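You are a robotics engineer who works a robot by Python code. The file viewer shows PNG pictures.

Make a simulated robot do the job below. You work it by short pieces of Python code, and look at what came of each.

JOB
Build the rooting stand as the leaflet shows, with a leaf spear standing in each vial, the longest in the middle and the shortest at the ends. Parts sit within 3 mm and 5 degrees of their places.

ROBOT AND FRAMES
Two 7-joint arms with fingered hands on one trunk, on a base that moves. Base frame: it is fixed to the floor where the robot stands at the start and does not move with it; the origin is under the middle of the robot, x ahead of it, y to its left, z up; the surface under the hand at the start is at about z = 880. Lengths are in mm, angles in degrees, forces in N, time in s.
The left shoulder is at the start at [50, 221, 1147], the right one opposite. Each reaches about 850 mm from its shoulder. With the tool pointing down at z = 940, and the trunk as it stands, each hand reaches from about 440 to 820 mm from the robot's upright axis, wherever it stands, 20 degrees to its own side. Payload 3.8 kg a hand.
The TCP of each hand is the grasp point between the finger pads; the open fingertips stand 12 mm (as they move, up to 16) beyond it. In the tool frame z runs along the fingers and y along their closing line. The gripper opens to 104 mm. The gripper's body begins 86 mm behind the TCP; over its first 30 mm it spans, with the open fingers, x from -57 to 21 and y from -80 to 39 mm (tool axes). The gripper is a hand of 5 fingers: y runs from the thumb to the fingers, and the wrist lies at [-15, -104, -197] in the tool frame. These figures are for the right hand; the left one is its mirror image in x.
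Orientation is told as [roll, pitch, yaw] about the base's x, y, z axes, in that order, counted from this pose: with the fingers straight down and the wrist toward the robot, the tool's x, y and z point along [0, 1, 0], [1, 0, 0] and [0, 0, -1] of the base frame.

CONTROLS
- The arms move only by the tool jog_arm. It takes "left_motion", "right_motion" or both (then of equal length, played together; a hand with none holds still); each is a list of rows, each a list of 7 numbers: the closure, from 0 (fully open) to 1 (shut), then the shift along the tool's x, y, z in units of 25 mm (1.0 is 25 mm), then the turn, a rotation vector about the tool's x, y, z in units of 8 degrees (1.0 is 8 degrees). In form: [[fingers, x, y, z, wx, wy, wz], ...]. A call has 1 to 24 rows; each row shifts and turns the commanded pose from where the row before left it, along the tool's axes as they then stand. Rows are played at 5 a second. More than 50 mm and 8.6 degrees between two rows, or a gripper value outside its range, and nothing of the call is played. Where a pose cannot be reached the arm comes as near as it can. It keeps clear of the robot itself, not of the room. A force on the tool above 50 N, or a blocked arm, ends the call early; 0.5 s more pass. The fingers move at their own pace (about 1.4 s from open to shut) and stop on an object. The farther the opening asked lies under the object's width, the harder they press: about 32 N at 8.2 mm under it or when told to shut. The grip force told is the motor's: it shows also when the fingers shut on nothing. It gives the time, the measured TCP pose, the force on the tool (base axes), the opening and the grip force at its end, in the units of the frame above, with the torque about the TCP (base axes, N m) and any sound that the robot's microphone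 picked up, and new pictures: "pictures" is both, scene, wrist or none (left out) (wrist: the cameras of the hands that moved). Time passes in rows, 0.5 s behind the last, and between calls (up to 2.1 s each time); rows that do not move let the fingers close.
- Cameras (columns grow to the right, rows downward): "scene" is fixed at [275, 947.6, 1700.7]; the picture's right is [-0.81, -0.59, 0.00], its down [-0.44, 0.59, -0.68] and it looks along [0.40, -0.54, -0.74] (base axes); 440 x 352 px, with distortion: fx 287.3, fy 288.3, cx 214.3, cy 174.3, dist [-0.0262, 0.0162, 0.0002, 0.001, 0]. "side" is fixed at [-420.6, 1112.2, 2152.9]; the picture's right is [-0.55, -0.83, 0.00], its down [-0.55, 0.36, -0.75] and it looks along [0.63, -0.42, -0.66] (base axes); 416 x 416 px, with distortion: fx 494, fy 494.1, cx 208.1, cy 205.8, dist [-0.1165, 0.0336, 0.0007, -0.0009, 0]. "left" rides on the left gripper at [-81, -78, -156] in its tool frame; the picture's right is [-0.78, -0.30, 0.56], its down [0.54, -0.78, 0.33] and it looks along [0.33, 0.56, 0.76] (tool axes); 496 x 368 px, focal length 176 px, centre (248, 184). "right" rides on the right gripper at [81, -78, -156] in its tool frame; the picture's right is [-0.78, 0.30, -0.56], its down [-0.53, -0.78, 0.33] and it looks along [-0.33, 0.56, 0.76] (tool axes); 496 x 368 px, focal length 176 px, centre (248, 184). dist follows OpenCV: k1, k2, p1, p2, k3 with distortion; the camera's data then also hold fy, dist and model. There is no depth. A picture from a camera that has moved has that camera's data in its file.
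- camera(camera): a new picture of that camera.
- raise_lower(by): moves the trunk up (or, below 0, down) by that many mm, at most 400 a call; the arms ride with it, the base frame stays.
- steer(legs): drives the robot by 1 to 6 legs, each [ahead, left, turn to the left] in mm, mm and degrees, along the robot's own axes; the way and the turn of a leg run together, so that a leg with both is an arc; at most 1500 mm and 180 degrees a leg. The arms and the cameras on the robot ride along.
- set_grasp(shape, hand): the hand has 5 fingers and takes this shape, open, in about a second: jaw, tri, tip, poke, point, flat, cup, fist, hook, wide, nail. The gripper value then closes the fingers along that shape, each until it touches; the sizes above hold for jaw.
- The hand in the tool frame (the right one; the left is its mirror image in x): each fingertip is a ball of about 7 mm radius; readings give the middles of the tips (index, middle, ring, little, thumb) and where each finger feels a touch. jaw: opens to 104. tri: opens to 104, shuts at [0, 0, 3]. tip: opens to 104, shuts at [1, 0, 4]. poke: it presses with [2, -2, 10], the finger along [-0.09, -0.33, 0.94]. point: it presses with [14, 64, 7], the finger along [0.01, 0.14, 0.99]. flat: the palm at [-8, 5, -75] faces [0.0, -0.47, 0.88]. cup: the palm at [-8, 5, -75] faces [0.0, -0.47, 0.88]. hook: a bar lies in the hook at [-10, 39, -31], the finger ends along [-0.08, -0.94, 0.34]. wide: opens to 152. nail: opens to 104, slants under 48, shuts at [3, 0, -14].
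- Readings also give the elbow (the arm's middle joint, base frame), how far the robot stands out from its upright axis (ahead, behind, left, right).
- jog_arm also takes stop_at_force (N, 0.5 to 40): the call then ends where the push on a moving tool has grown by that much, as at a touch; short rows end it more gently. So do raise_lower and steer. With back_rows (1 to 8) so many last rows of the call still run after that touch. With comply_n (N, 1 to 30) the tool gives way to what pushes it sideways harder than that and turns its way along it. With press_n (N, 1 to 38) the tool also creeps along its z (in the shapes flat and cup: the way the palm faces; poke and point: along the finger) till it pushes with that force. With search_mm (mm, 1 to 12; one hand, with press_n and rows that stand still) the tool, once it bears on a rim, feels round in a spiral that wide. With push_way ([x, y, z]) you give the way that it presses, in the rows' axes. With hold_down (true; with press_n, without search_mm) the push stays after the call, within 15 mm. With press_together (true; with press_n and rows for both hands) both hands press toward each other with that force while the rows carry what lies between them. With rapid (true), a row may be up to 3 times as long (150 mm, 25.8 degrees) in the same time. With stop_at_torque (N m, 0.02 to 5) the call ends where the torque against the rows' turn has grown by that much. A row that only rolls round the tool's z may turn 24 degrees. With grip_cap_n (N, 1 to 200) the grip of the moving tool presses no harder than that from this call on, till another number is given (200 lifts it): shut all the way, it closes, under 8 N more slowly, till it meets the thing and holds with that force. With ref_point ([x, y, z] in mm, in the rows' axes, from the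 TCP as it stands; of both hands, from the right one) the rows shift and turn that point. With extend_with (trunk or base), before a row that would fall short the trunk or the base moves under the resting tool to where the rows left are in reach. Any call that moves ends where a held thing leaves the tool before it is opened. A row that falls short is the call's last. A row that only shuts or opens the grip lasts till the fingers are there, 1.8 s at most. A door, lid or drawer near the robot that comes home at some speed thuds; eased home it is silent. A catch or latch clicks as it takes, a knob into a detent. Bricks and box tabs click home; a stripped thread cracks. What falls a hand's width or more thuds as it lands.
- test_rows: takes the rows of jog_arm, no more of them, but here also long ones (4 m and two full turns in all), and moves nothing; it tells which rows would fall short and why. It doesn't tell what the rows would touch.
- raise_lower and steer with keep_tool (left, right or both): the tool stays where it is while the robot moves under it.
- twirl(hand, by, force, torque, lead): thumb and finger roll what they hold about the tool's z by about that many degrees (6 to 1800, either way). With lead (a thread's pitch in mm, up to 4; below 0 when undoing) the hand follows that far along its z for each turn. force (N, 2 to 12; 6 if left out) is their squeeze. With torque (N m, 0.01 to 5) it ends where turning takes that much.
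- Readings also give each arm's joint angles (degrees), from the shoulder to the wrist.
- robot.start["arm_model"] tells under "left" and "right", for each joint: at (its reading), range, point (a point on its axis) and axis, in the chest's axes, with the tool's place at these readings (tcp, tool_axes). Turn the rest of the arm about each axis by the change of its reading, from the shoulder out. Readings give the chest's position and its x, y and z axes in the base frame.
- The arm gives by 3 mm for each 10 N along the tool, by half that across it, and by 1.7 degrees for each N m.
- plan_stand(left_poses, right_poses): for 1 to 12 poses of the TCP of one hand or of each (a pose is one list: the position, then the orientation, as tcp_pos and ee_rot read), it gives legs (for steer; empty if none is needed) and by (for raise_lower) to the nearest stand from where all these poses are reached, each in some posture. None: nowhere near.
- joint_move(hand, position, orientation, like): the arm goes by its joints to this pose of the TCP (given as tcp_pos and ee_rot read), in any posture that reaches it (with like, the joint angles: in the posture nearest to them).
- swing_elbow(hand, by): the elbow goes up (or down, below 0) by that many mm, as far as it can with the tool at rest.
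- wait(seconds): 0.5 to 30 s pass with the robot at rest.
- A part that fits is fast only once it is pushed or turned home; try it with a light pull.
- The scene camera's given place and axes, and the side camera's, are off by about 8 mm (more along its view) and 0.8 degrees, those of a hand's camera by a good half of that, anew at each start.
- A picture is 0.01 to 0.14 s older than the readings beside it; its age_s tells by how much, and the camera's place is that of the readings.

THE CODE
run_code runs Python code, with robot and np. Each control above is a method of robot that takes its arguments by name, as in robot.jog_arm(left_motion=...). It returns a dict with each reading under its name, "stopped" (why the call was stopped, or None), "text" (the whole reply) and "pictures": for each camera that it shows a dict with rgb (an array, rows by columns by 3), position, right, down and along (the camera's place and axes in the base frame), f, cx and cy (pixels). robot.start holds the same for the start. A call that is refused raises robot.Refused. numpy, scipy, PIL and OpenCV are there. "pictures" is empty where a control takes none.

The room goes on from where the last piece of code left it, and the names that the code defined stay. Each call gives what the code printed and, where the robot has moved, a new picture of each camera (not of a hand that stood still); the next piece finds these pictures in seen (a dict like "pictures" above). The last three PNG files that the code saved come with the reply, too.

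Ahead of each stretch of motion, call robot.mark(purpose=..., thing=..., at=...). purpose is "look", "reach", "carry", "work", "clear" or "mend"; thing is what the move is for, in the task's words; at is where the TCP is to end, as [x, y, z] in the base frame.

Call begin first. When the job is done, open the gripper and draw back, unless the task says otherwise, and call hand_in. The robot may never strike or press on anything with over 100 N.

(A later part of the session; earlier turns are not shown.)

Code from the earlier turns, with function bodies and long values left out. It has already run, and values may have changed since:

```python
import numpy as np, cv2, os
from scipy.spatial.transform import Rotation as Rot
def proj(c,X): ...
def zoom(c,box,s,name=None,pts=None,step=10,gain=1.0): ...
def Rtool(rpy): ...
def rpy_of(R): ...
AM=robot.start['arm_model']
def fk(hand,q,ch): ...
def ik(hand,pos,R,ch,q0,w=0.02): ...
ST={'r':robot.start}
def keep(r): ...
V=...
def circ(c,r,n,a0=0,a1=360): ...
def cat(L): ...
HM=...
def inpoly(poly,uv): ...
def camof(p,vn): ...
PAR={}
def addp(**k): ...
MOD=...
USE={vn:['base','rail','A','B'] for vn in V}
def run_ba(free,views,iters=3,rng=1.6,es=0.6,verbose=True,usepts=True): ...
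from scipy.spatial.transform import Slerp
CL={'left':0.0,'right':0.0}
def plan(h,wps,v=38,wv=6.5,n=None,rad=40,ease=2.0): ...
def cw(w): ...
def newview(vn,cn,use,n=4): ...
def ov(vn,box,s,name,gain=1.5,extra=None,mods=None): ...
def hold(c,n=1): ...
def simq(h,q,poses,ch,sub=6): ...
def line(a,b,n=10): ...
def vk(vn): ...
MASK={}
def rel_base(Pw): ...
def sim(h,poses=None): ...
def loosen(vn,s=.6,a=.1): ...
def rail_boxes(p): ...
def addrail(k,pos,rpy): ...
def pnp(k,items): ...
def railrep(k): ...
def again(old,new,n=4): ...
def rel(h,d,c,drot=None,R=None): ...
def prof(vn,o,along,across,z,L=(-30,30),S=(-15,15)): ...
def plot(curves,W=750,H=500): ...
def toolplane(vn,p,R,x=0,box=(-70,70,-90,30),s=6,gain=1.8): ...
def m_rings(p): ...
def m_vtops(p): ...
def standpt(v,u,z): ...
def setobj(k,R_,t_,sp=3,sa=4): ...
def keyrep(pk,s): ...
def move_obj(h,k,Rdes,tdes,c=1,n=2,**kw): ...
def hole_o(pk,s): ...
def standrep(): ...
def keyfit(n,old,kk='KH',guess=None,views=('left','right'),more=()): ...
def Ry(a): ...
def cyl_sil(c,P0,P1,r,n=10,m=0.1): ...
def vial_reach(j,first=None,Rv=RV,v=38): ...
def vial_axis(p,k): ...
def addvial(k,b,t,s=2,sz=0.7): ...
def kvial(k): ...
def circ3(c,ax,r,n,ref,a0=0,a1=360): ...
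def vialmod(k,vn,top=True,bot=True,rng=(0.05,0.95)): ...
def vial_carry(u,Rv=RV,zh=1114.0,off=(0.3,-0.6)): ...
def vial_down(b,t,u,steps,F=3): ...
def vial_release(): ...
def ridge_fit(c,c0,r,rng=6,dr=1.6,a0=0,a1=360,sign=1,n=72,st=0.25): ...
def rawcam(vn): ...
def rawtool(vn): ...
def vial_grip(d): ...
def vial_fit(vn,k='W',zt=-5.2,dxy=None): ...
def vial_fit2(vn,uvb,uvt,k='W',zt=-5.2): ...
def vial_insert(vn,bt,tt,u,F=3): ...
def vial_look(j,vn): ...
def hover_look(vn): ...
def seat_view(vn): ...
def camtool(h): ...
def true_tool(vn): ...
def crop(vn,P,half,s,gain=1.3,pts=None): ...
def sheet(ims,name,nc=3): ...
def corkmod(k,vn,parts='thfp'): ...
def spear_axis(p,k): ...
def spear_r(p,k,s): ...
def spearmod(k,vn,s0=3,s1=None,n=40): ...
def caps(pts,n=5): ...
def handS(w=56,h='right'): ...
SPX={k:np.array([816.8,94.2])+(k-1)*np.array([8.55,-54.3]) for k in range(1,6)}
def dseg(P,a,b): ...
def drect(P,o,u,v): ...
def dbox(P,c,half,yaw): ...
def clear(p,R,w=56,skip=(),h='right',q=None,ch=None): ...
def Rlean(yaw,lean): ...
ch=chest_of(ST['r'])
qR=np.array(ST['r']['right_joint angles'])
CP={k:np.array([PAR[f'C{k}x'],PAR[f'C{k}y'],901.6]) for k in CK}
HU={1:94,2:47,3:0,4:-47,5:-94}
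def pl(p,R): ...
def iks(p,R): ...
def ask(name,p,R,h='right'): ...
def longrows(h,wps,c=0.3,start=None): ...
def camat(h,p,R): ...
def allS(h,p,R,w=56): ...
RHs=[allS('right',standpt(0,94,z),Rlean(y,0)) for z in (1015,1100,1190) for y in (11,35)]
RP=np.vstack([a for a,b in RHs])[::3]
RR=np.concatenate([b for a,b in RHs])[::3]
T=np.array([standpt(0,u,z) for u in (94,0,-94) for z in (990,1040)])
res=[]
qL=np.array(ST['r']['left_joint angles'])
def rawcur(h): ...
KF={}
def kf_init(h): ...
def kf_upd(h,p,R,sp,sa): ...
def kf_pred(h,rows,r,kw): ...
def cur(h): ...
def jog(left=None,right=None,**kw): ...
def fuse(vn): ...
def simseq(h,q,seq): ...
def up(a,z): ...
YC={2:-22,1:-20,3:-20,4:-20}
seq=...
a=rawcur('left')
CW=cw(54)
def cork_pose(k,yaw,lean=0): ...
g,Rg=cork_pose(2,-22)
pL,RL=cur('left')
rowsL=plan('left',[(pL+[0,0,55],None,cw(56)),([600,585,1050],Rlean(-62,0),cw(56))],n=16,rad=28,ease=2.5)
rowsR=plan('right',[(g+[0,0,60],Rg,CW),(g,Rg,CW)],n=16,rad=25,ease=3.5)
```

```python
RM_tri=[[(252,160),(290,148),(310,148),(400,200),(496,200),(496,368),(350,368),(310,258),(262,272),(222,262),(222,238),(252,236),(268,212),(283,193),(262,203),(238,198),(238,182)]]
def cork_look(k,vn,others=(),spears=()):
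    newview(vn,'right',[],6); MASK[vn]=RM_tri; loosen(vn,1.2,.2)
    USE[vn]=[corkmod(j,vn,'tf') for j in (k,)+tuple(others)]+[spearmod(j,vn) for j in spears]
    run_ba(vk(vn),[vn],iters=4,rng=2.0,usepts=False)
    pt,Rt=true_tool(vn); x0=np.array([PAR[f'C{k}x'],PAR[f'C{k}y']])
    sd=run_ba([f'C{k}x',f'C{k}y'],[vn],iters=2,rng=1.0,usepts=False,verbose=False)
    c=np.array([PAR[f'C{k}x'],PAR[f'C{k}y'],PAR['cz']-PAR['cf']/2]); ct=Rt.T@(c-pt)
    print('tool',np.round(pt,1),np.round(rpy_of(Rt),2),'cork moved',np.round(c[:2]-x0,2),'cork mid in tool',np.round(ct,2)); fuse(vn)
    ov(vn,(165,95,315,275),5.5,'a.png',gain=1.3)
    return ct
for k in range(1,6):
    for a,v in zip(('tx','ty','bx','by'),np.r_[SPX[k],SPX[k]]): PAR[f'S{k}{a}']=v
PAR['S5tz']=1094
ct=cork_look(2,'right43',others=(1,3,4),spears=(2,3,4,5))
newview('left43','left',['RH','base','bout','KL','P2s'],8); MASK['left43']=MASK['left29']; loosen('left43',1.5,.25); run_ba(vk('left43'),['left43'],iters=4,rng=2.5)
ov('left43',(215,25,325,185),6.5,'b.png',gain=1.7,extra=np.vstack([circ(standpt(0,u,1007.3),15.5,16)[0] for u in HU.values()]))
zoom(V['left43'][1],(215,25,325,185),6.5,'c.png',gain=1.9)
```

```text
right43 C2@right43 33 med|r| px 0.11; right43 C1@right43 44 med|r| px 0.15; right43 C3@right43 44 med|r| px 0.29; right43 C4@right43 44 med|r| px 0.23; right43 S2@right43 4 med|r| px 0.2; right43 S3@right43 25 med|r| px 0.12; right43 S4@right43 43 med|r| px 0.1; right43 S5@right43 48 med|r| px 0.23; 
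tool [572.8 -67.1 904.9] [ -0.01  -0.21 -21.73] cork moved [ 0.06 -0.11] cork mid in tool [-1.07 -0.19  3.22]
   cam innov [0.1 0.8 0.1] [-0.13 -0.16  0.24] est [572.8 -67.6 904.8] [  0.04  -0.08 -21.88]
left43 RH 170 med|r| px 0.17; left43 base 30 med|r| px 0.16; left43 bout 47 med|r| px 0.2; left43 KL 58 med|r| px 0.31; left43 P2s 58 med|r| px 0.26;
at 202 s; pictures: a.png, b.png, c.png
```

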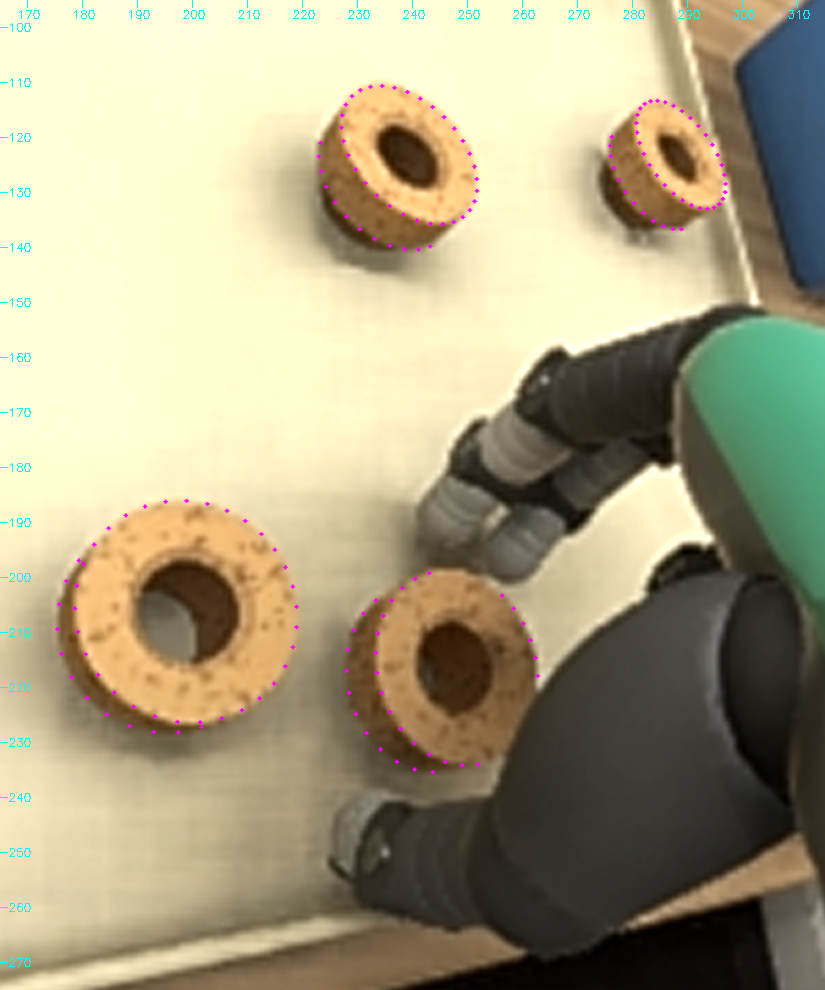

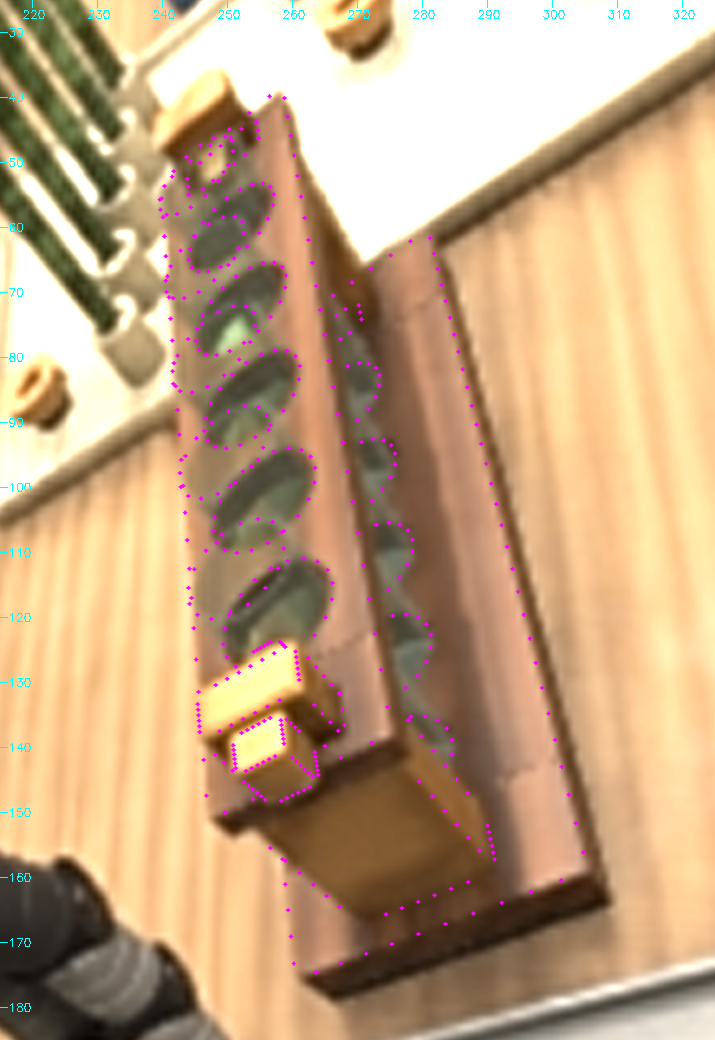

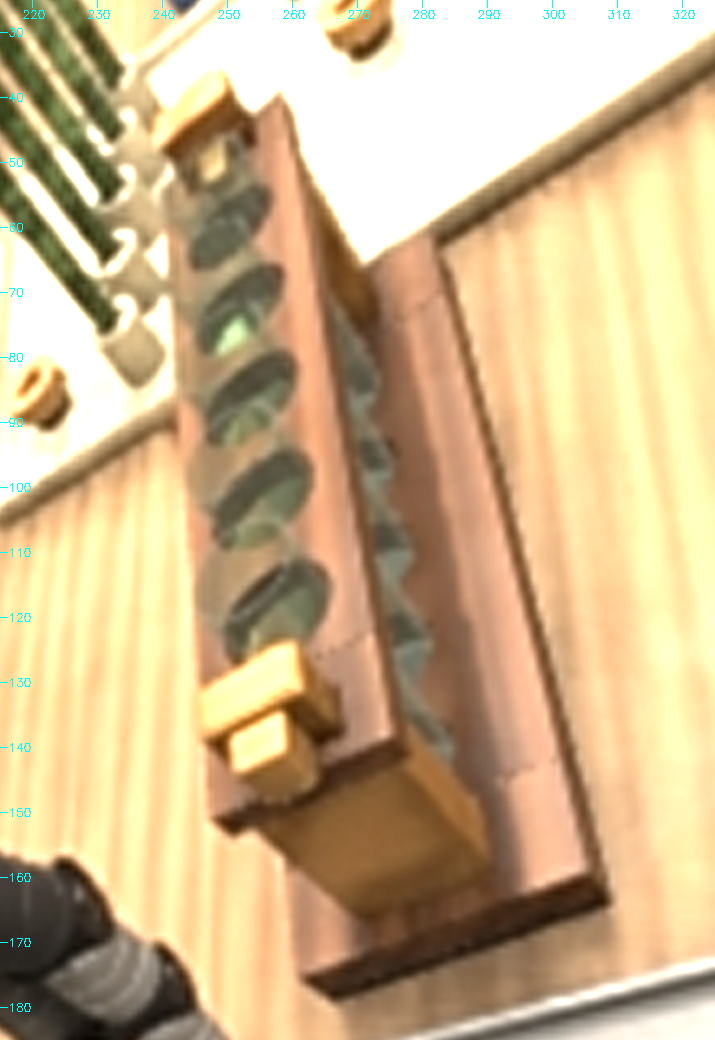

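```python
def cork_grip(d=None):
    rows=([] if d is None else [[CW]+[float(x) for x in np.array(d)/25]+[0,0,0]])+hold(1,1)
    r=jog(right=rows,grip_cap_n=12); tc=r['right_touch']
    assert tc and tc[0] and tc[1] and tc[4] and 25<r['right_width']<38
    return r
ZV=1007.3
def cork_carry(hh,yaw=18,lean=0,ct=(0,-0.3,3.3),first=None,do=True):
    p,R=cur('right'); Rh=Rlean(yaw,lean); off=Rh@np.array(ct)
    tgt=standpt(-0.2,HU[hh],ZV+6+16.3)-off
    robot.mark(purpose='carry',thing='cork collar',at=[float(x) for x in tgt-[0,0,16.5]])
    d=np.r_[(tgt-p)[:2],0]; L=np.linalg.norm(d)
    wps=(first or [(p+[0,0,70],None,1)])+[(np.r_[(p+d*0.45)[:2],1066],None,1),(np.r_[tgt[:2],1066],Rh,1),(tgt,Rh,1)]
    if first is None: wps[1]=(wps[1][0],Slerp([0,1],Rot.from_matrix([R,Rh]))(0.5).as_matrix(),1)
    rows=plan('right',wps,v=38,rad=[50]*(len(wps)-3)+[120,26],ease=2.5)
    for rw in rows: rw[0]=1.0
    print(len(rows),'rows',min(clear(q,Q,32) for q,Q in plan.poses[2:])); sim('right'); print(robot.test_rows(right_motion=rows)['text'].split('\n')[0])
    return rows
cork_grip()
rows=cork_carry(1)
for q,Q in plan.poses: print(np.round(q),end=' ')
```

```text
right pos [572.8, -67.6, 903.5] rot [0.1, 0.0, -22.0] F [0.1, 0.6, 1.1] T [0.01, -0.02, -0.03] w 28.3 gf 11.6 q [70, 96, -71, 139, -132, 74, -98]
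   tips [[9.0, 21.0, 4.2], [-9.3, 23.5, 4.1], [-25.2, -6.5, -60.0], [-35.3, -7.6, -66.2], [-0.1, -22.0, 2.5]] touch [[6.6, 17.5, 4.4], [-7.9, 18.2, 4.5], None, None, [-1.2, -17.8, 2.3]] meanF [0.09, -0.05, 0.06]
18 rows (17.5, 'index', 'tenons')
q end [  96.    8.  -73.   87. -127.   91. -118.] min [  71.    8.  -73.   87. -131.   74. -119.] max [  98.   97.  -59.  139. -118.  105.  -98.]
every row is in reach
[573. -68. 910.] [573. -67. 934.] [575. -56. 968.] [579. -29. 991.] [ 584.    4. 1006.] [ 589.   37. 1021.] [ 594.   71. 1034.] [ 599.  106. 1045.] [ 604.  141. 1054.] [ 610.  176. 1060.] [ 615.  213. 1064.] [ 621.  249. 1066.] [ 626.  285. 1066.] [ 631.  321. 1066.] [ 637.  357. 1066.] [ 642.  390. 1059.] [ 643.  396. 1037.] [ 643.  396. 1033.]
at 204 s; pictures: scene, right, side
```

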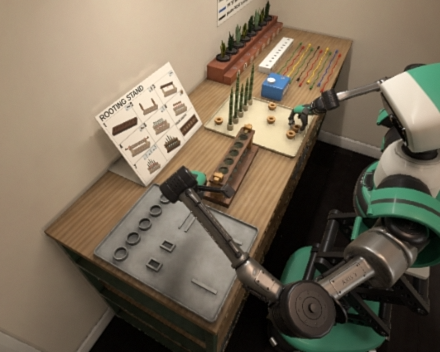

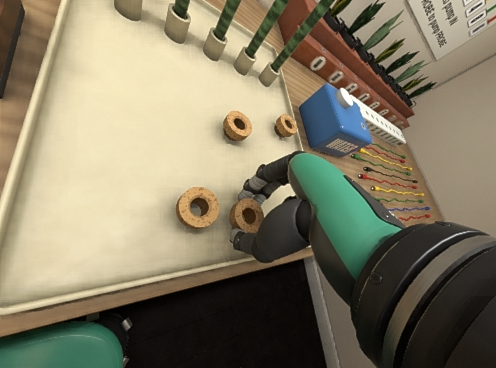

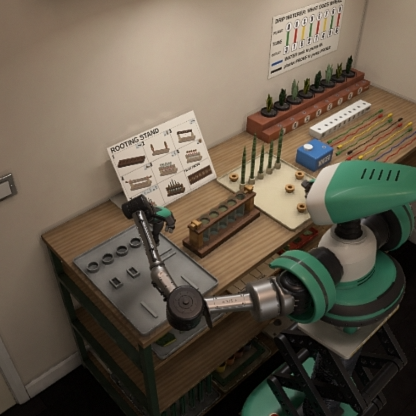

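```python
r=jog(right=rows)
def stand_view(vn,use=('RH','base','bout','KL','P2s')):
    newview(vn,'right',list(use),6); MASK[vn]=RM_tri; loosen(vn,1.5,.25); run_ba(vk(vn),[vn],iters=4,rng=2.5,usepts=False); fuse(vn)
stand_view('right44')
ov('right44',(150,150,310,290),6.5,'a.png',gain=1.6)
zoom(V['right44'][1],(190,170,290,260),10,'b.png',gain=1.8)
again('left43','left44',8); run_ba(vk('left44'),['left44'],iters=3,rng=1.5,usepts=False)
zoom(V['left44'][1],(215,75,295,150),12,'c.png',gain=1.9)
```

```text
right pos [644.7, 396.2, 1034.2] rot [0.2, 0.2, 17.8] F [0.2, 0.1, -0.1] T [0.0, 0.02, -0.01] w 27.6 gf 12.5 q [98, 9, -75, 86, -125, 89, -116]
   tips [[9.0, 21.0, 4.2], [-8.9, 21.6, 4.2], [-24.7, -3.5, -64.3], [-37.2, -4.9, -70.3], [1.4, -22.5, 2.9]] touch [[6.5, 15.5, 4.0], [-8.0, 18.0, 3.0], None, None, [0.1, -18.1, 2.2]] meanF None
   kf innov [2.  0.3 1.3] [ 0.13  0.25 -0.2 ] est [ 643.7  395.9 1033.5] [ 0.07  0.04 17.92]
right44 RH 88 med|r| px 0.18; right44 base 28 med|r| px 0.26; right44 bout 43 med|r| px 0.2; right44 KL 69 med|r| px 0.27; right44 P2s 50 med|r| px 0.4; 
   cam innov [0.7 0.1 0.9] [ 0.13  0.02 -0.31] est [ 644.2  395.9 1034. ] [ 0.13  0.03 17.8 ]
left44 RH 122 med|r| px 0.28; left44 base 31 med|r| px 0.17; left44 bout 46 med|r| px 0.19; left44 KL 51 med|r| px 0.25; left44 P2s 59 med|r| px 0.2;
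at 208 s; pictures: scene, right, side, a.png, b.png, c.png
```

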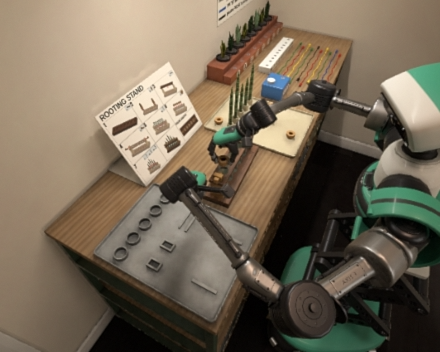

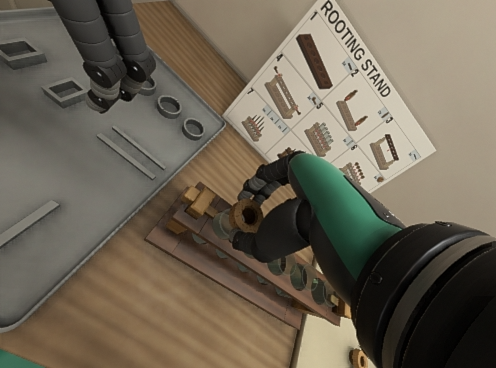

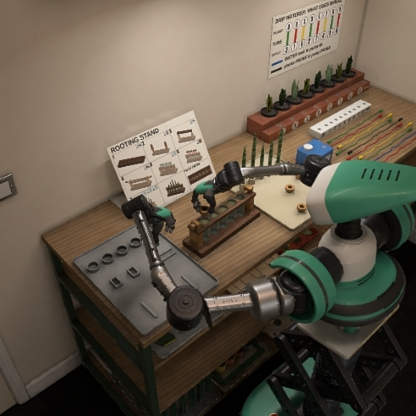

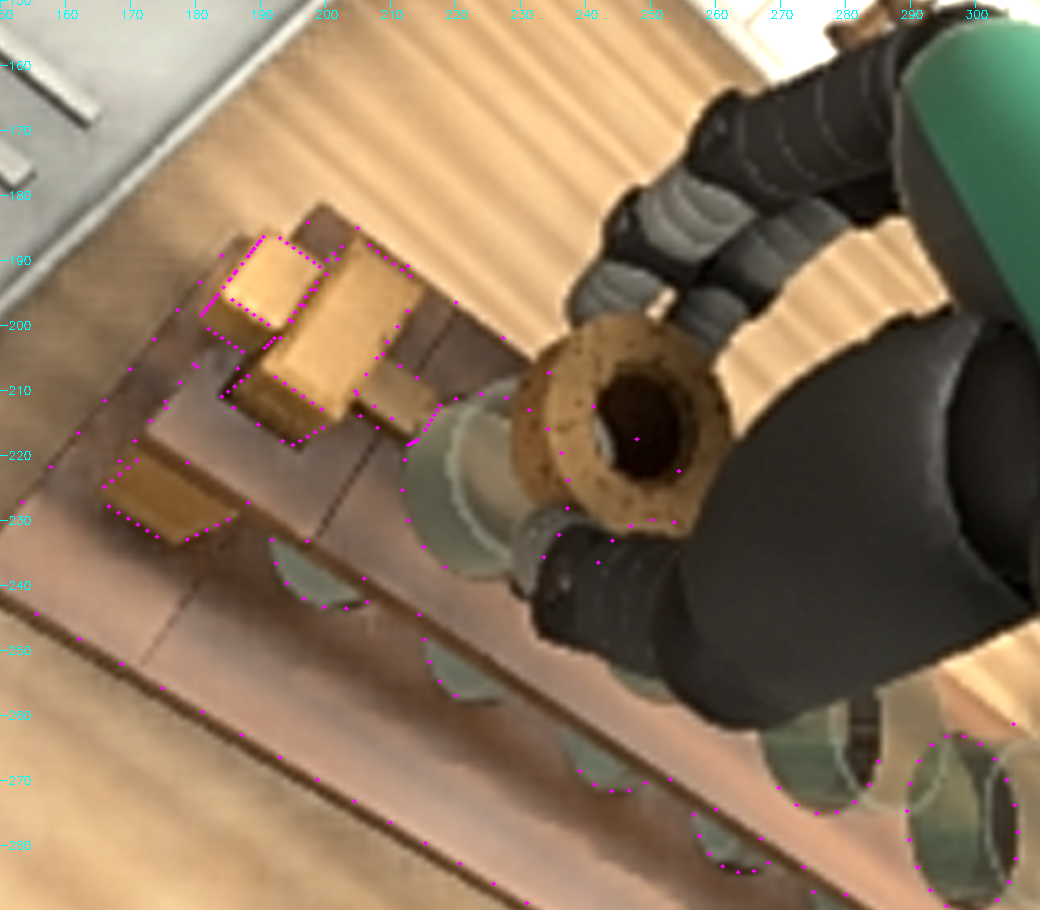

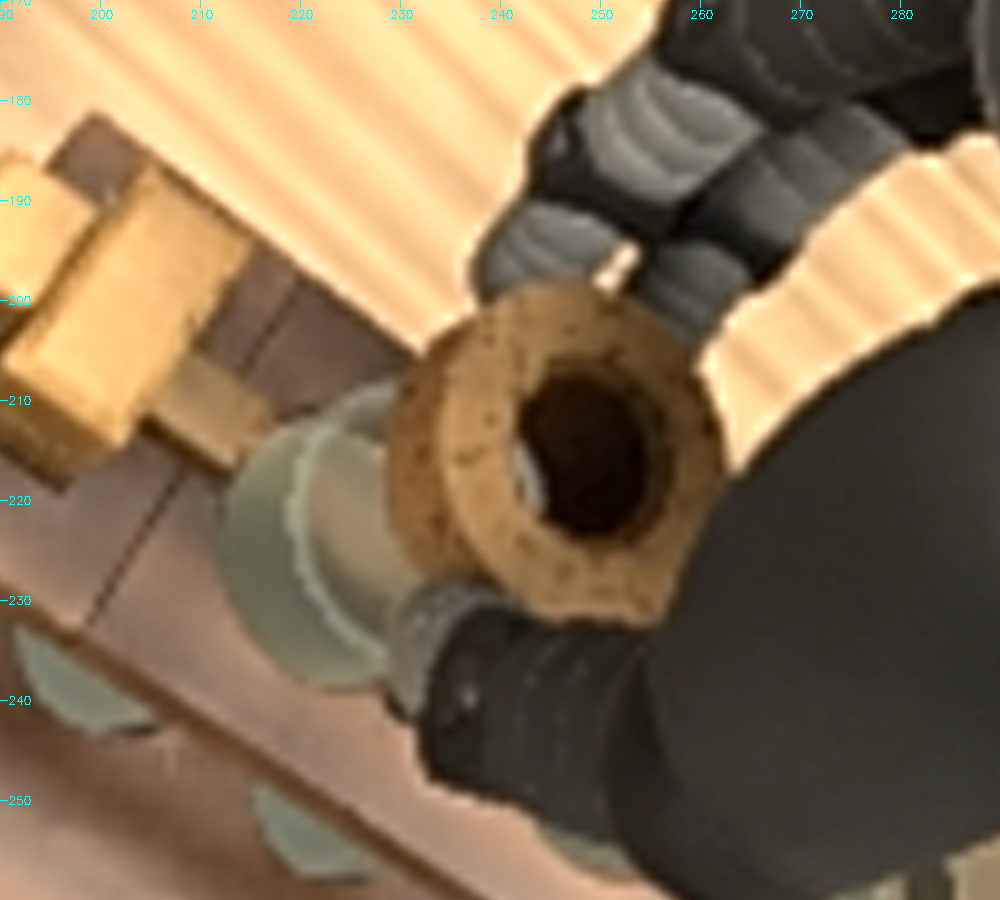

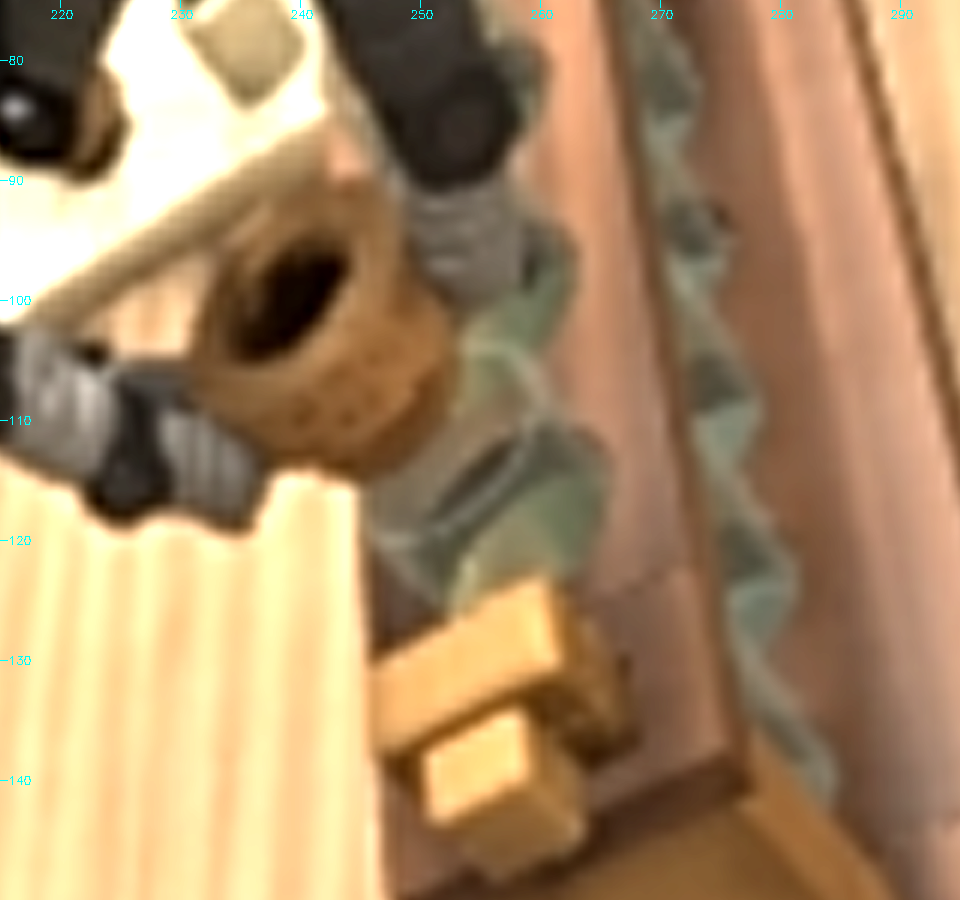

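```python
def hc_axis(p,k='HC'):
    ax=np.array([np.tan(np.radians(p[k+'a'])),np.tan(np.radians(p[k+'b'])),1.]); ax/=np.linalg.norm(ax); return np.array([p[k+a] for a in 'xyz']),ax
def hcmod(vn,k='HC',parts='tfs'):
    cp=camof(PAR,vn)['position']
    def f(p):
        m,ax=hc_axis(p,k); t=m+ax*p['cf']/2; b=m-ax*p['cf']/2; d=cp-t; L=[]
        if 't' in parts: L.append(circ3(t,ax,p['cr'],36,d))
        if 'f' in parts: L.append(circ3(b,ax,p['cr'],14,d,-70,70))
        if 'p' in parts: L.append(circ3(t-ax*(p['cz']-p['cz0']),ax,p['cpr'],8,d,-40,40))
        return cat(L)
    MOD[k+'@'+vn]=f; return k+'@'+vn
RM_hold=[[(243,175),(290,148),(310,148),(400,200),(496,200),(496,368),(350,368),(310,258),(262,266),(226,250),(226,227),(238,226),(245,230.5),(255,230.5),(260,216),(283,193),(262,196),(240,190)]]
def cork_fit(vn,vl,hh,ct0=(0,-0.3,3.3),zs=0.5):
    pt,Rt=true_tool(vn); m=pt+Rt@np.array(ct0); addp(HCx=(m[0],2),HCy=(m[1],2),HCz=(m[2],zs),HCa=(0,3),HCb=(0,3))
    sv={v:(list(USE[v]),MASK[v]) for v in (vn,vl) if v}; MASK[vn]=RM_hold
    for v in sv: USE[v]=[hcmod(v)]
    sd=run_ba(['HCx','HCy','HCz','HCa','HCb'],[vn],iters=3,rng=2.0,usepts=False)
    if vl: sd=run_ba(['HCx','HCy','HCz','HCa','HCb'],list(sv),iters=3,rng=1.0,usepts=False)
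    m,ax=hc_axis(PAR); pb=m-ax*16.3
    c=camof(PAR,vn); d=c['position']-m; a=np.degrees(np.arctan2(d[1],d[0]))
    t,s=ridge_fit(c,standpt(0,HU[hh],ZV),15.5,rng=3,a0=a-75,a1=a+45,n=40)
    print('cork mid',np.round(rel_base(m),2),'in tool',np.round(Rt.T@(m-pt),2),'tilt',round(PAR['HCa'],1),round(PAR['HCb'],1),'plug',np.round(rel_base(pb),2),'| mouth',np.round(rel_base(t),2),round(s,1),{k:round(float(v),2) for k,v in sd.items()})
    ims=[crop(v,m-[0,0,12],30,8,gain=1.8,pts=np.vstack([MOD[hcmod(v,parts='tfp')](PAR)[0],circ(t,15.5,24)[0]])) for v in sv]
    ims+=[crop(v,m-[0,0,12],30,8,gain=1.8) for v in sv]
    sheet(ims,'a.png',2)
    for v in sv: USE[v],MASK[v]=sv[v]
    return m,ax,t
m,ax,t=cork_fit('right44','left44',1)
for vn in ('left31',): print(rel_base([PAR['Tx'],PAR['Ty'],PAR['Tz']]))
```

```text
right44 HC@right44 22 med|r| px 0.29; 
right44 HC@right44 26 med|r| px 0.21; left44 HC@left44 42 med|r| px 0.17; 
cork mid [  3.35  92.17 127.02] in tool [-1.81  1.42  2.72] tilt 0.7 0.1 plug [  3.15  92.2  110.72] | mouth [ -1.64  95.2  102.61] 7.8 {'HCx': 0.29, 'HCy': 0.26, 'HCz': 0.3, 'HCa': 0.9, 'HCb': 0.97}
[ -1.09  94.86 102.77]
at 208 s; pictures: a.png
```

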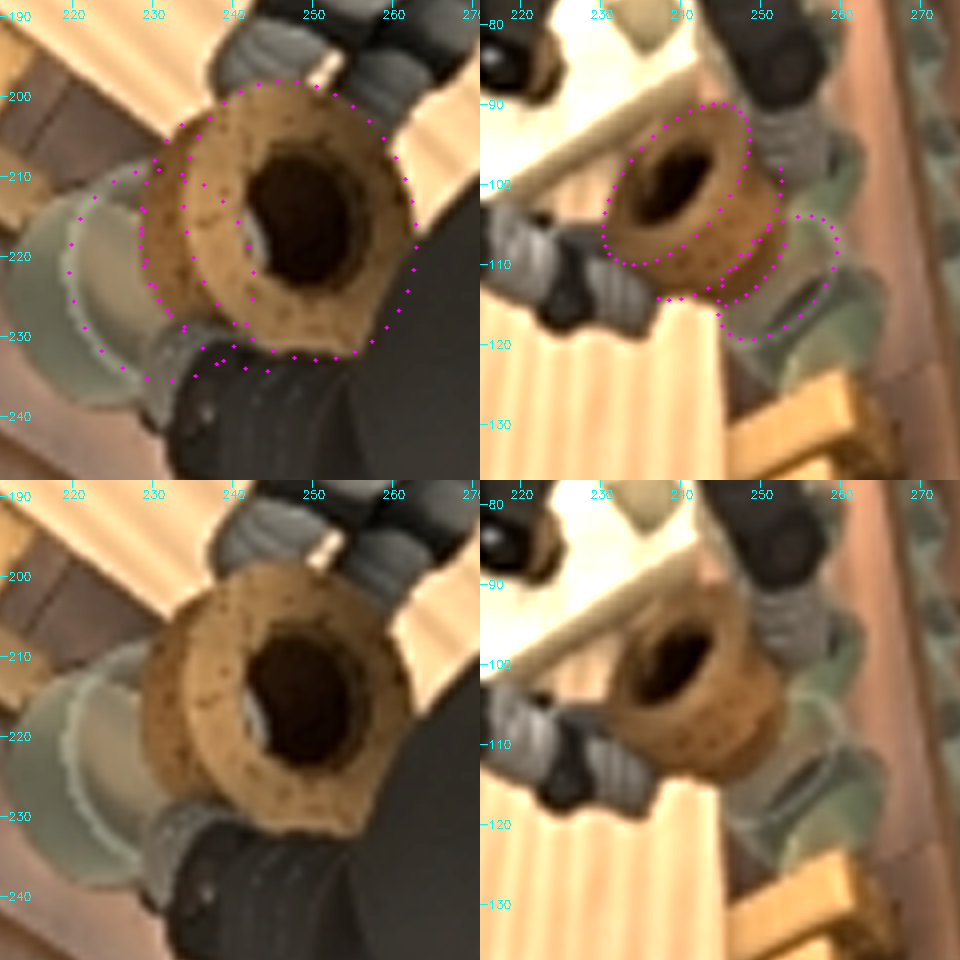

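```python
def cork_down(m,ax,mouth,F=4,extra=5):
    pb=m-ax*16.3; d=np.r_[(mouth-pb)[:2],0]; gap=pb[2]-ZV; tot=gap+10.5+extra; print('shift',np.round(d,2),'gap',round(gap,1))
    a=max(gap-4,0.5); rows=[rel('right',d*0.7+[0,0,-a*0.4],1),rel('right',d*0.3+[0,0,-a*0.6],1)]
    n=int(np.ceil((tot-a)/2.0)); rows+=[rel('right',[0,0,-(tot-a)/n],1) for i in range(n)]
    z0=rawcur('right')[0][2]; r=jog(right=rows,stop_at_force=F); dz=z0-rawcur('right')[0][2]
    print('went down',round(dz,1),'of',round(gap+10.5,1),'to seat'); return r
r=cork_down(m,ax,standpt(-1.3,95.0,ZV))
def seat_look(vn,vl,hh,ct):
    stand_view(vn); again('left43',vl,8); run_ba(vk(vl),[vl],iters=3,rng=1.5,usepts=False,verbose=False)
    return cork_fit(vn,vl,hh,ct0=ct,zs=1.0)
m,ax,t=seat_look('right45','left45',1,(-1.8,1.4,2.7))
```

```text
shift [-4.92  1.85  0.  ] gap 8.1
right pos [639.1, 396.4, 1015.1] rot [0.3, 0.0, 17.7] F [1.1, 0.6, 1.3] T [0.03, -0.03, 0.01] w 27.4 gf 12.1 q [95, 9, -76, 88, -128, 89, -115]
   tips [[8.2, 20.2, 4.5], [-8.9, 21.6, 4.2], [-24.7, -3.5, -64.3], [-37.2, -4.9, -70.3], [1.4, -22.5, 2.9]] touch [[7.2, 16.1, 3.6], [-8.6, 17.9, 4.0], None, None, [-0.7, -18.6, 2.8]] meanF None
   kf innov [-0.2 -1.4  4.7] [ 0.17  0.03 -0.1 ] est [ 639.2  397.4 1015. ] [ 0.15  0.02 17.78]
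STOPPED stopped in row 12 (right hand): the force on the tool changed by as much as was asked; the commanded pose now lies on the row's line, as far along as the tool got
went down 19.1 of 18.6 to seat
right45 RH 54 med|r| px 0.18; right45 base 22 med|r| px 0.28; right45 bout 43 med|r| px 0.17; right45 KL 69 med|r| px 0.44; right45 P2s 53 med|r| px 0.34; 
   cam innov [ 0.7 -0.5 -0.8] [ 0.25  0.02 -0.16] est [ 639.6  397.2 1014.5] [ 0.21  0.01 17.74]
right45 HC@right45 27 med|r| px 0.18; 
right45 HC@right45 25 med|r| px 0.14; left45 HC@left45 44 med|r| px 0.16; 
cork mid [ -1.24  93.9  107.5 ] in tool [-1.8   0.98  2.07] tilt -0.0 -0.3 plug [-1.22 93.97 91.2 ] | mouth [  2.84  91.43 102.61] 2.1 {'HCx': 0.31, 'HCy': 0.27, 'HCz': 0.36, 'HCa': 0.96, 'HCb': 0.96}
at 211 s; pictures: scene, right, side, a.png
```

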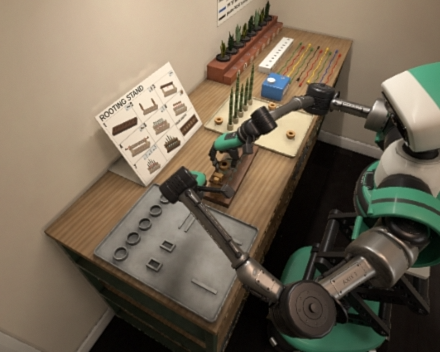

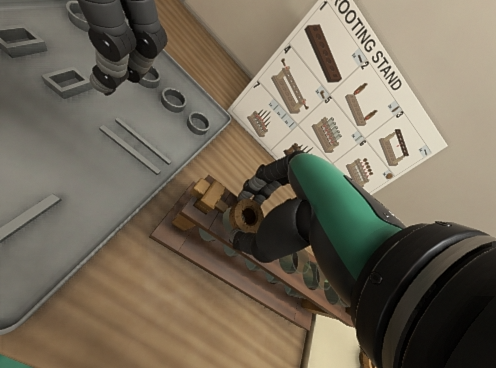

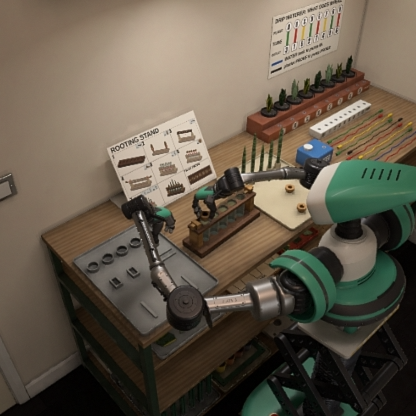

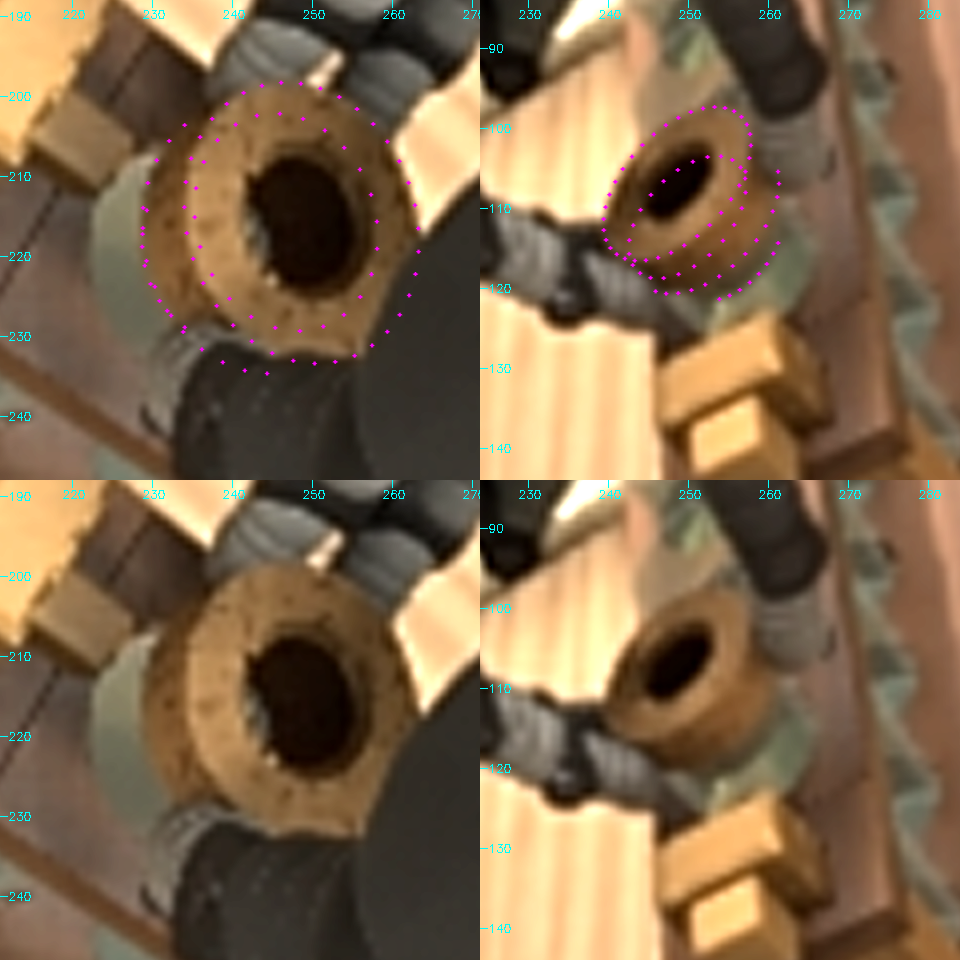

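```python
def cork_release():
    p,R=cur('right'); robot.mark(purpose='clear',thing='cork collar',at=[float(p[0]),float(p[1]),float(p[2]+45)])
    return jog(right=hold(CW,1))
def cork_reach(k,yaw,lean=0):
    p,R=cur('right'); g,Rg=cork_pose(k,yaw,lean)
    robot.mark(purpose='reach',thing='cork collar',at=[float(x) for x in g])
    d=np.r_[(g-p)[:2],0]
    wps=[(np.r_[p[:2],1064],None,CW),(np.r_[(p+d*0.6)[:2],1064],Slerp([0,1],Rot.from_matrix([R,Rg]))(0.65).as_matrix(),CW),(g+[0,0,70],Rg,CW),(g,Rg,CW)]
    rows=plan('right',wps,v=38,rad=[26,110,45],ease=2.5)
    for rw in rows: rw[0]=CW
    print(len(rows),'rows',min(clear(q,Q,54) for q,Q in plan.poses[1:])); sim('right'); tx=robot.test_rows(right_motion=rows)['text'].split('\n')[0]; print(tx); assert tx.startswith('every')
    return rows
cork_release()
r=jog(right=cork_reach(1,-22))
ct=cork_look(1,'right46',others=(3,4),spears=(2,3,4,5))
```

```text
right pos [640.7, 397.2, 1012.8] rot [0.2, 0.1, 17.8] F [-0.2, 0.0, -0.1] T [0.03, -0.01, 0.02] w 55.0 gf 0.0 q [95, 9, -76, 88, -128, 89, -115]
   tips [[9.7, 34.5, 4.0], [-7.9, 33.7, 3.1], [-25.1, -7.6, -55.8], [-36.1, -6.1, -63.3], [-0.2, -35.5, 3.9]] touch None meanF [-0.06, -0.1, 0.58]
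17 rows (29.3, 'index', 'tenons')
q end [  72.   84.  -73.  139. -135.   84.  -92.] min [  72.    8.  -75.   87. -135.   84. -117.] max [  99.   85.  -64.  140. -120.  108.  -92.]
every row is in reach
right pos [575.6, -16.5, 904.8] rot [0.1, -0.1, -21.6] F [0.1, -0.6, 0.1] T [-0.03, 0.0, 0.0] w 55.5 gf 0.1 q [79, 85, -80, 139, -135, 83, -92]
   tips [[8.0, 34.2, 2.9], [-7.9, 33.7, 3.1], [-25.2, -7.4, -54.7], [-35.5, -7.4, -61.2], [-0.2, -35.5, 3.9]] touch None meanF None
   kf innov [-0.5 -2.1 -0.4] [ 0.06 -0.13  0.4 ] est [576.1 -15.  905.1] [  0.02  -0.02 -21.93]
right46 C1@right46 36 med|r| px 0.15; right46 C3@right46 42 med|r| px 0.24; right46 C4@right46 41 med|r| px 0.28; right46 S2@right46 18 med|r| px 0.05; right46 S3@right46 47 med|r| px 0.09; right46 S4@right46 66 med|r| px 0.16; right46 S5@right46 66 med|r| px 0.25; 
tool [576.6 -14.7 906.4] [ -0.26  -0.23 -21.45] cork moved [-0.09  0.06] cork mid in tool [ 0.14 -1.28  4.78]
   cam innov [0.5 0.3 1.4] [-0.33 -0.09  0.48] est [576.5 -15.  905.8] [ -0.09  -0.09 -21.77]
at 216 s; pictures: scene, right, side, a.png
```

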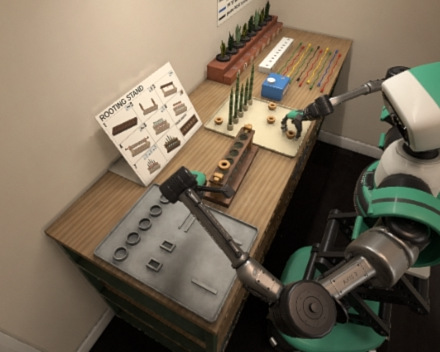

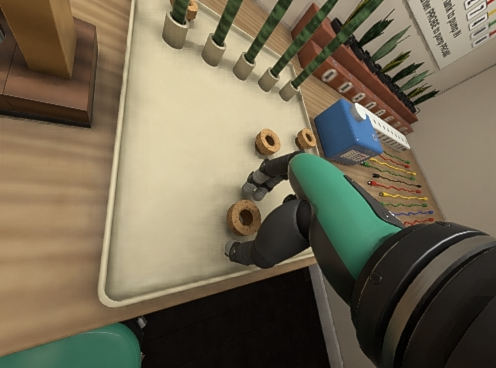

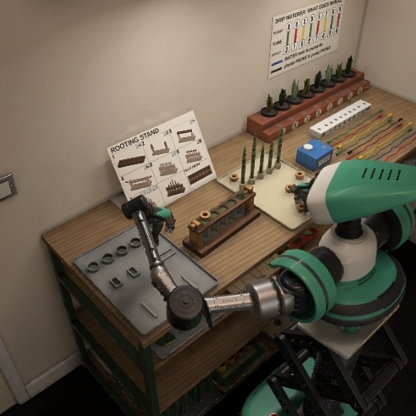

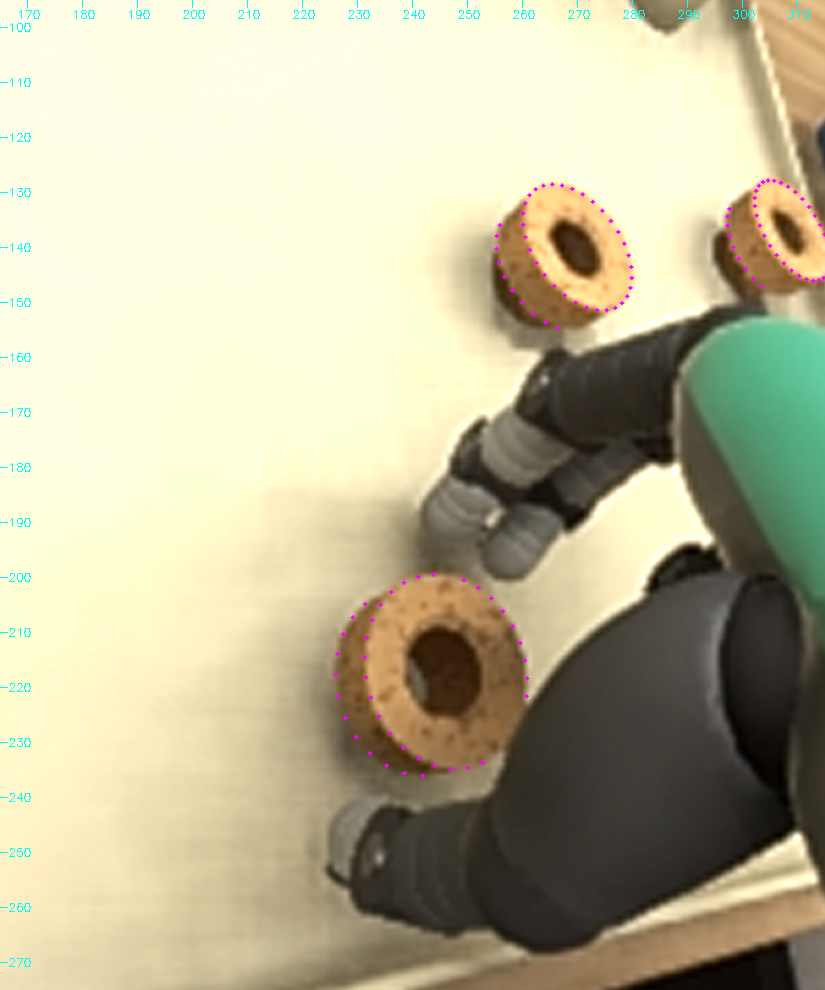

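```python
def cork_grip(d=None):
    rows=([] if d is None else [[1.0]+[float(x) for x in np.array(d)/25]+[0,0,0]])+hold(1,1)
    r=jog(right=rows,grip_cap_n=12); tc=r['right_touch']
    assert tc and tc[0] and tc[1] and tc[4] and 25<r['right_width']<38
    return r
def inhand(vn,ct0):
    newview(vn,'right',[],5); MASK[vn]=RM_hold; pt,Rt=true_tool(vn); m=pt+Rt@np.array(ct0); addp(HCx=(m[0],2),HCy=(m[1],2),HCz=(m[2],0.4),HCa=(0,1),HCb=(0,1))
    USE[vn]=[hcmod(vn)]; run_ba(['HCx','HCy','HCz','HCa','HCb'],[vn],iters=3,rng=2.0,usepts=False); ct=Rt.T@(hc_axis(PAR)[0]-pt); print('in hand',np.round(ct,2)); return ct
MO={}
for hh,views in {2:['left35','left38','left41','left43','left44'],3:['left38','left41','right44','right45','left44'],4:['left41','right44','right45'],5:['left42','right44','right45','right42']}.items():
    o=[]
    for vn in views:
        t,s=ridge_fit(camof(PAR,vn),standpt(0,HU[hh],ZV),15.5,rng=3); o.append(np.r_[rel_base(t)[:2]-[0,HU[hh]],s])
    o=np.array(o); print(hh,np.round(o,1).tolist()); MO[hh]=np.median(o[:,:2],0)
print(MO)
cork_grip([0,-0.8,1.0])
ct=inhand('right47',(0,-0.3,3.5))
```

```text
2 [[-1.4, -0.9, 2.4], [-1.3, -1.1, 2.0], [-1.9, -0.6, 0.9], [-2.0, 0.8, -0.2], [2.3, -1.2, -0.8]]
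3 [[-0.3, -1.2, 2.1], [-1.2, -1.7, 2.4], [-1.5, -1.2, 2.2], [-1.3, -1.5, 2.1], [-1.5, 1.1, -0.1]]
4 [[-0.2, -0.4, 2.4], [-0.3, 0.4, 3.0], [-0.2, 0.6, 2.8]]
5 [[-0.7, 0.4, 4.7], [-1.9, 1.4, 2.6], [-2.1, 1.2, 1.3], [-0.7, -0.4, 2.3]]
{2: array([-1.42, -0.94]), 3: array([-1.27, -1.23]), 4: array([-0.18,  0.42]), 5: array([-1.33,  0.81])}
right pos [574.4, -15.3, 903.4] rot [0.1, 0.0, -21.6] F [0.2, 0.3, -1.0] T [0.0, 0.02, 0.03] w 34.4 gf 0.1 q [79, 85, -80, 139, -135, 83, -92]
   tips [[8.6, 23.8, 4.4], [-8.2, 24.3, 3.8], [-25.2, -7.4, -54.7], [-35.5, -7.4, -61.2], [0.2, -26.9, 3.8]] touch None meanF None
Traceback (most recent call last):
  File "code140", line 17, in <module>
    cork_grip([0,-0.8,1.0])
    ~~~~~~~~~^^^^^^^^^^^^^^
  File "code140", line 4, in cork_grip
    r=jog(right=rows,grip_cap_n=12); tc=r['right_touch']
                                        ~^^^^^^^^^^^^^^^
KeyError: 'right_touch'
at 217 s; pictures: scene, right, side
```

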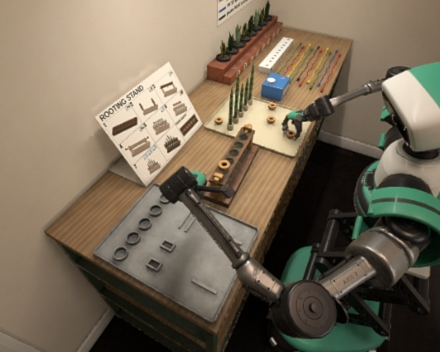

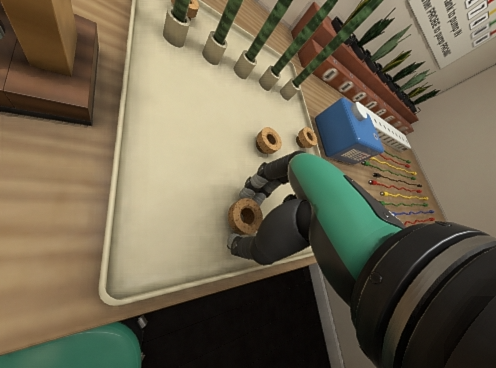

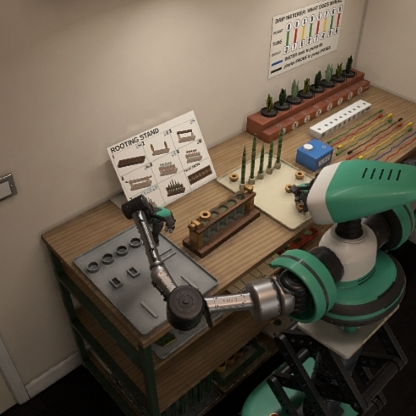

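```python
def cork_grip(d=None):
    rows=([] if d is None else [[CW]+[float(x) for x in np.array(d)/25]+[0,0,0]])+hold(1,1)
    r=jog(right=rows,grip_cap_n=12); tc=r.get('right_touch')
    assert tc and tc[0] and tc[1] and tc[4] and 25<r['right_width']<38
    return r
cork_grip()
ct=inhand('right47',(0,-0.3,3.5))
```

```text
right pos [574.4, -15.4, 903.5] rot [0.1, 0.0, -21.6] F [-0.2, -0.5, -0.4] T [-0.02, 0.02, -0.02] w 29.3 gf 11.7 q [79, 85, -80, 139, -135, 83, -92]
   tips [[9.1, 22.3, 4.0], [-9.4, 19.5, 2.9], [-24.7, -7.2, -58.4], [-36.4, -6.2, -65.3], [0.1, -23.0, 3.2]] touch [[7.8, 17.8, 3.6], [-6.9, 17.0, 3.2], None, None, [0.6, -18.6, 3.3]] meanF [0.57, 0.04, -0.08]
right47 HC@right47 30 med|r| px 0.12; 
in hand [-0.34  2.1   3.39]
at 218 s; pictures: scene, right, side
```

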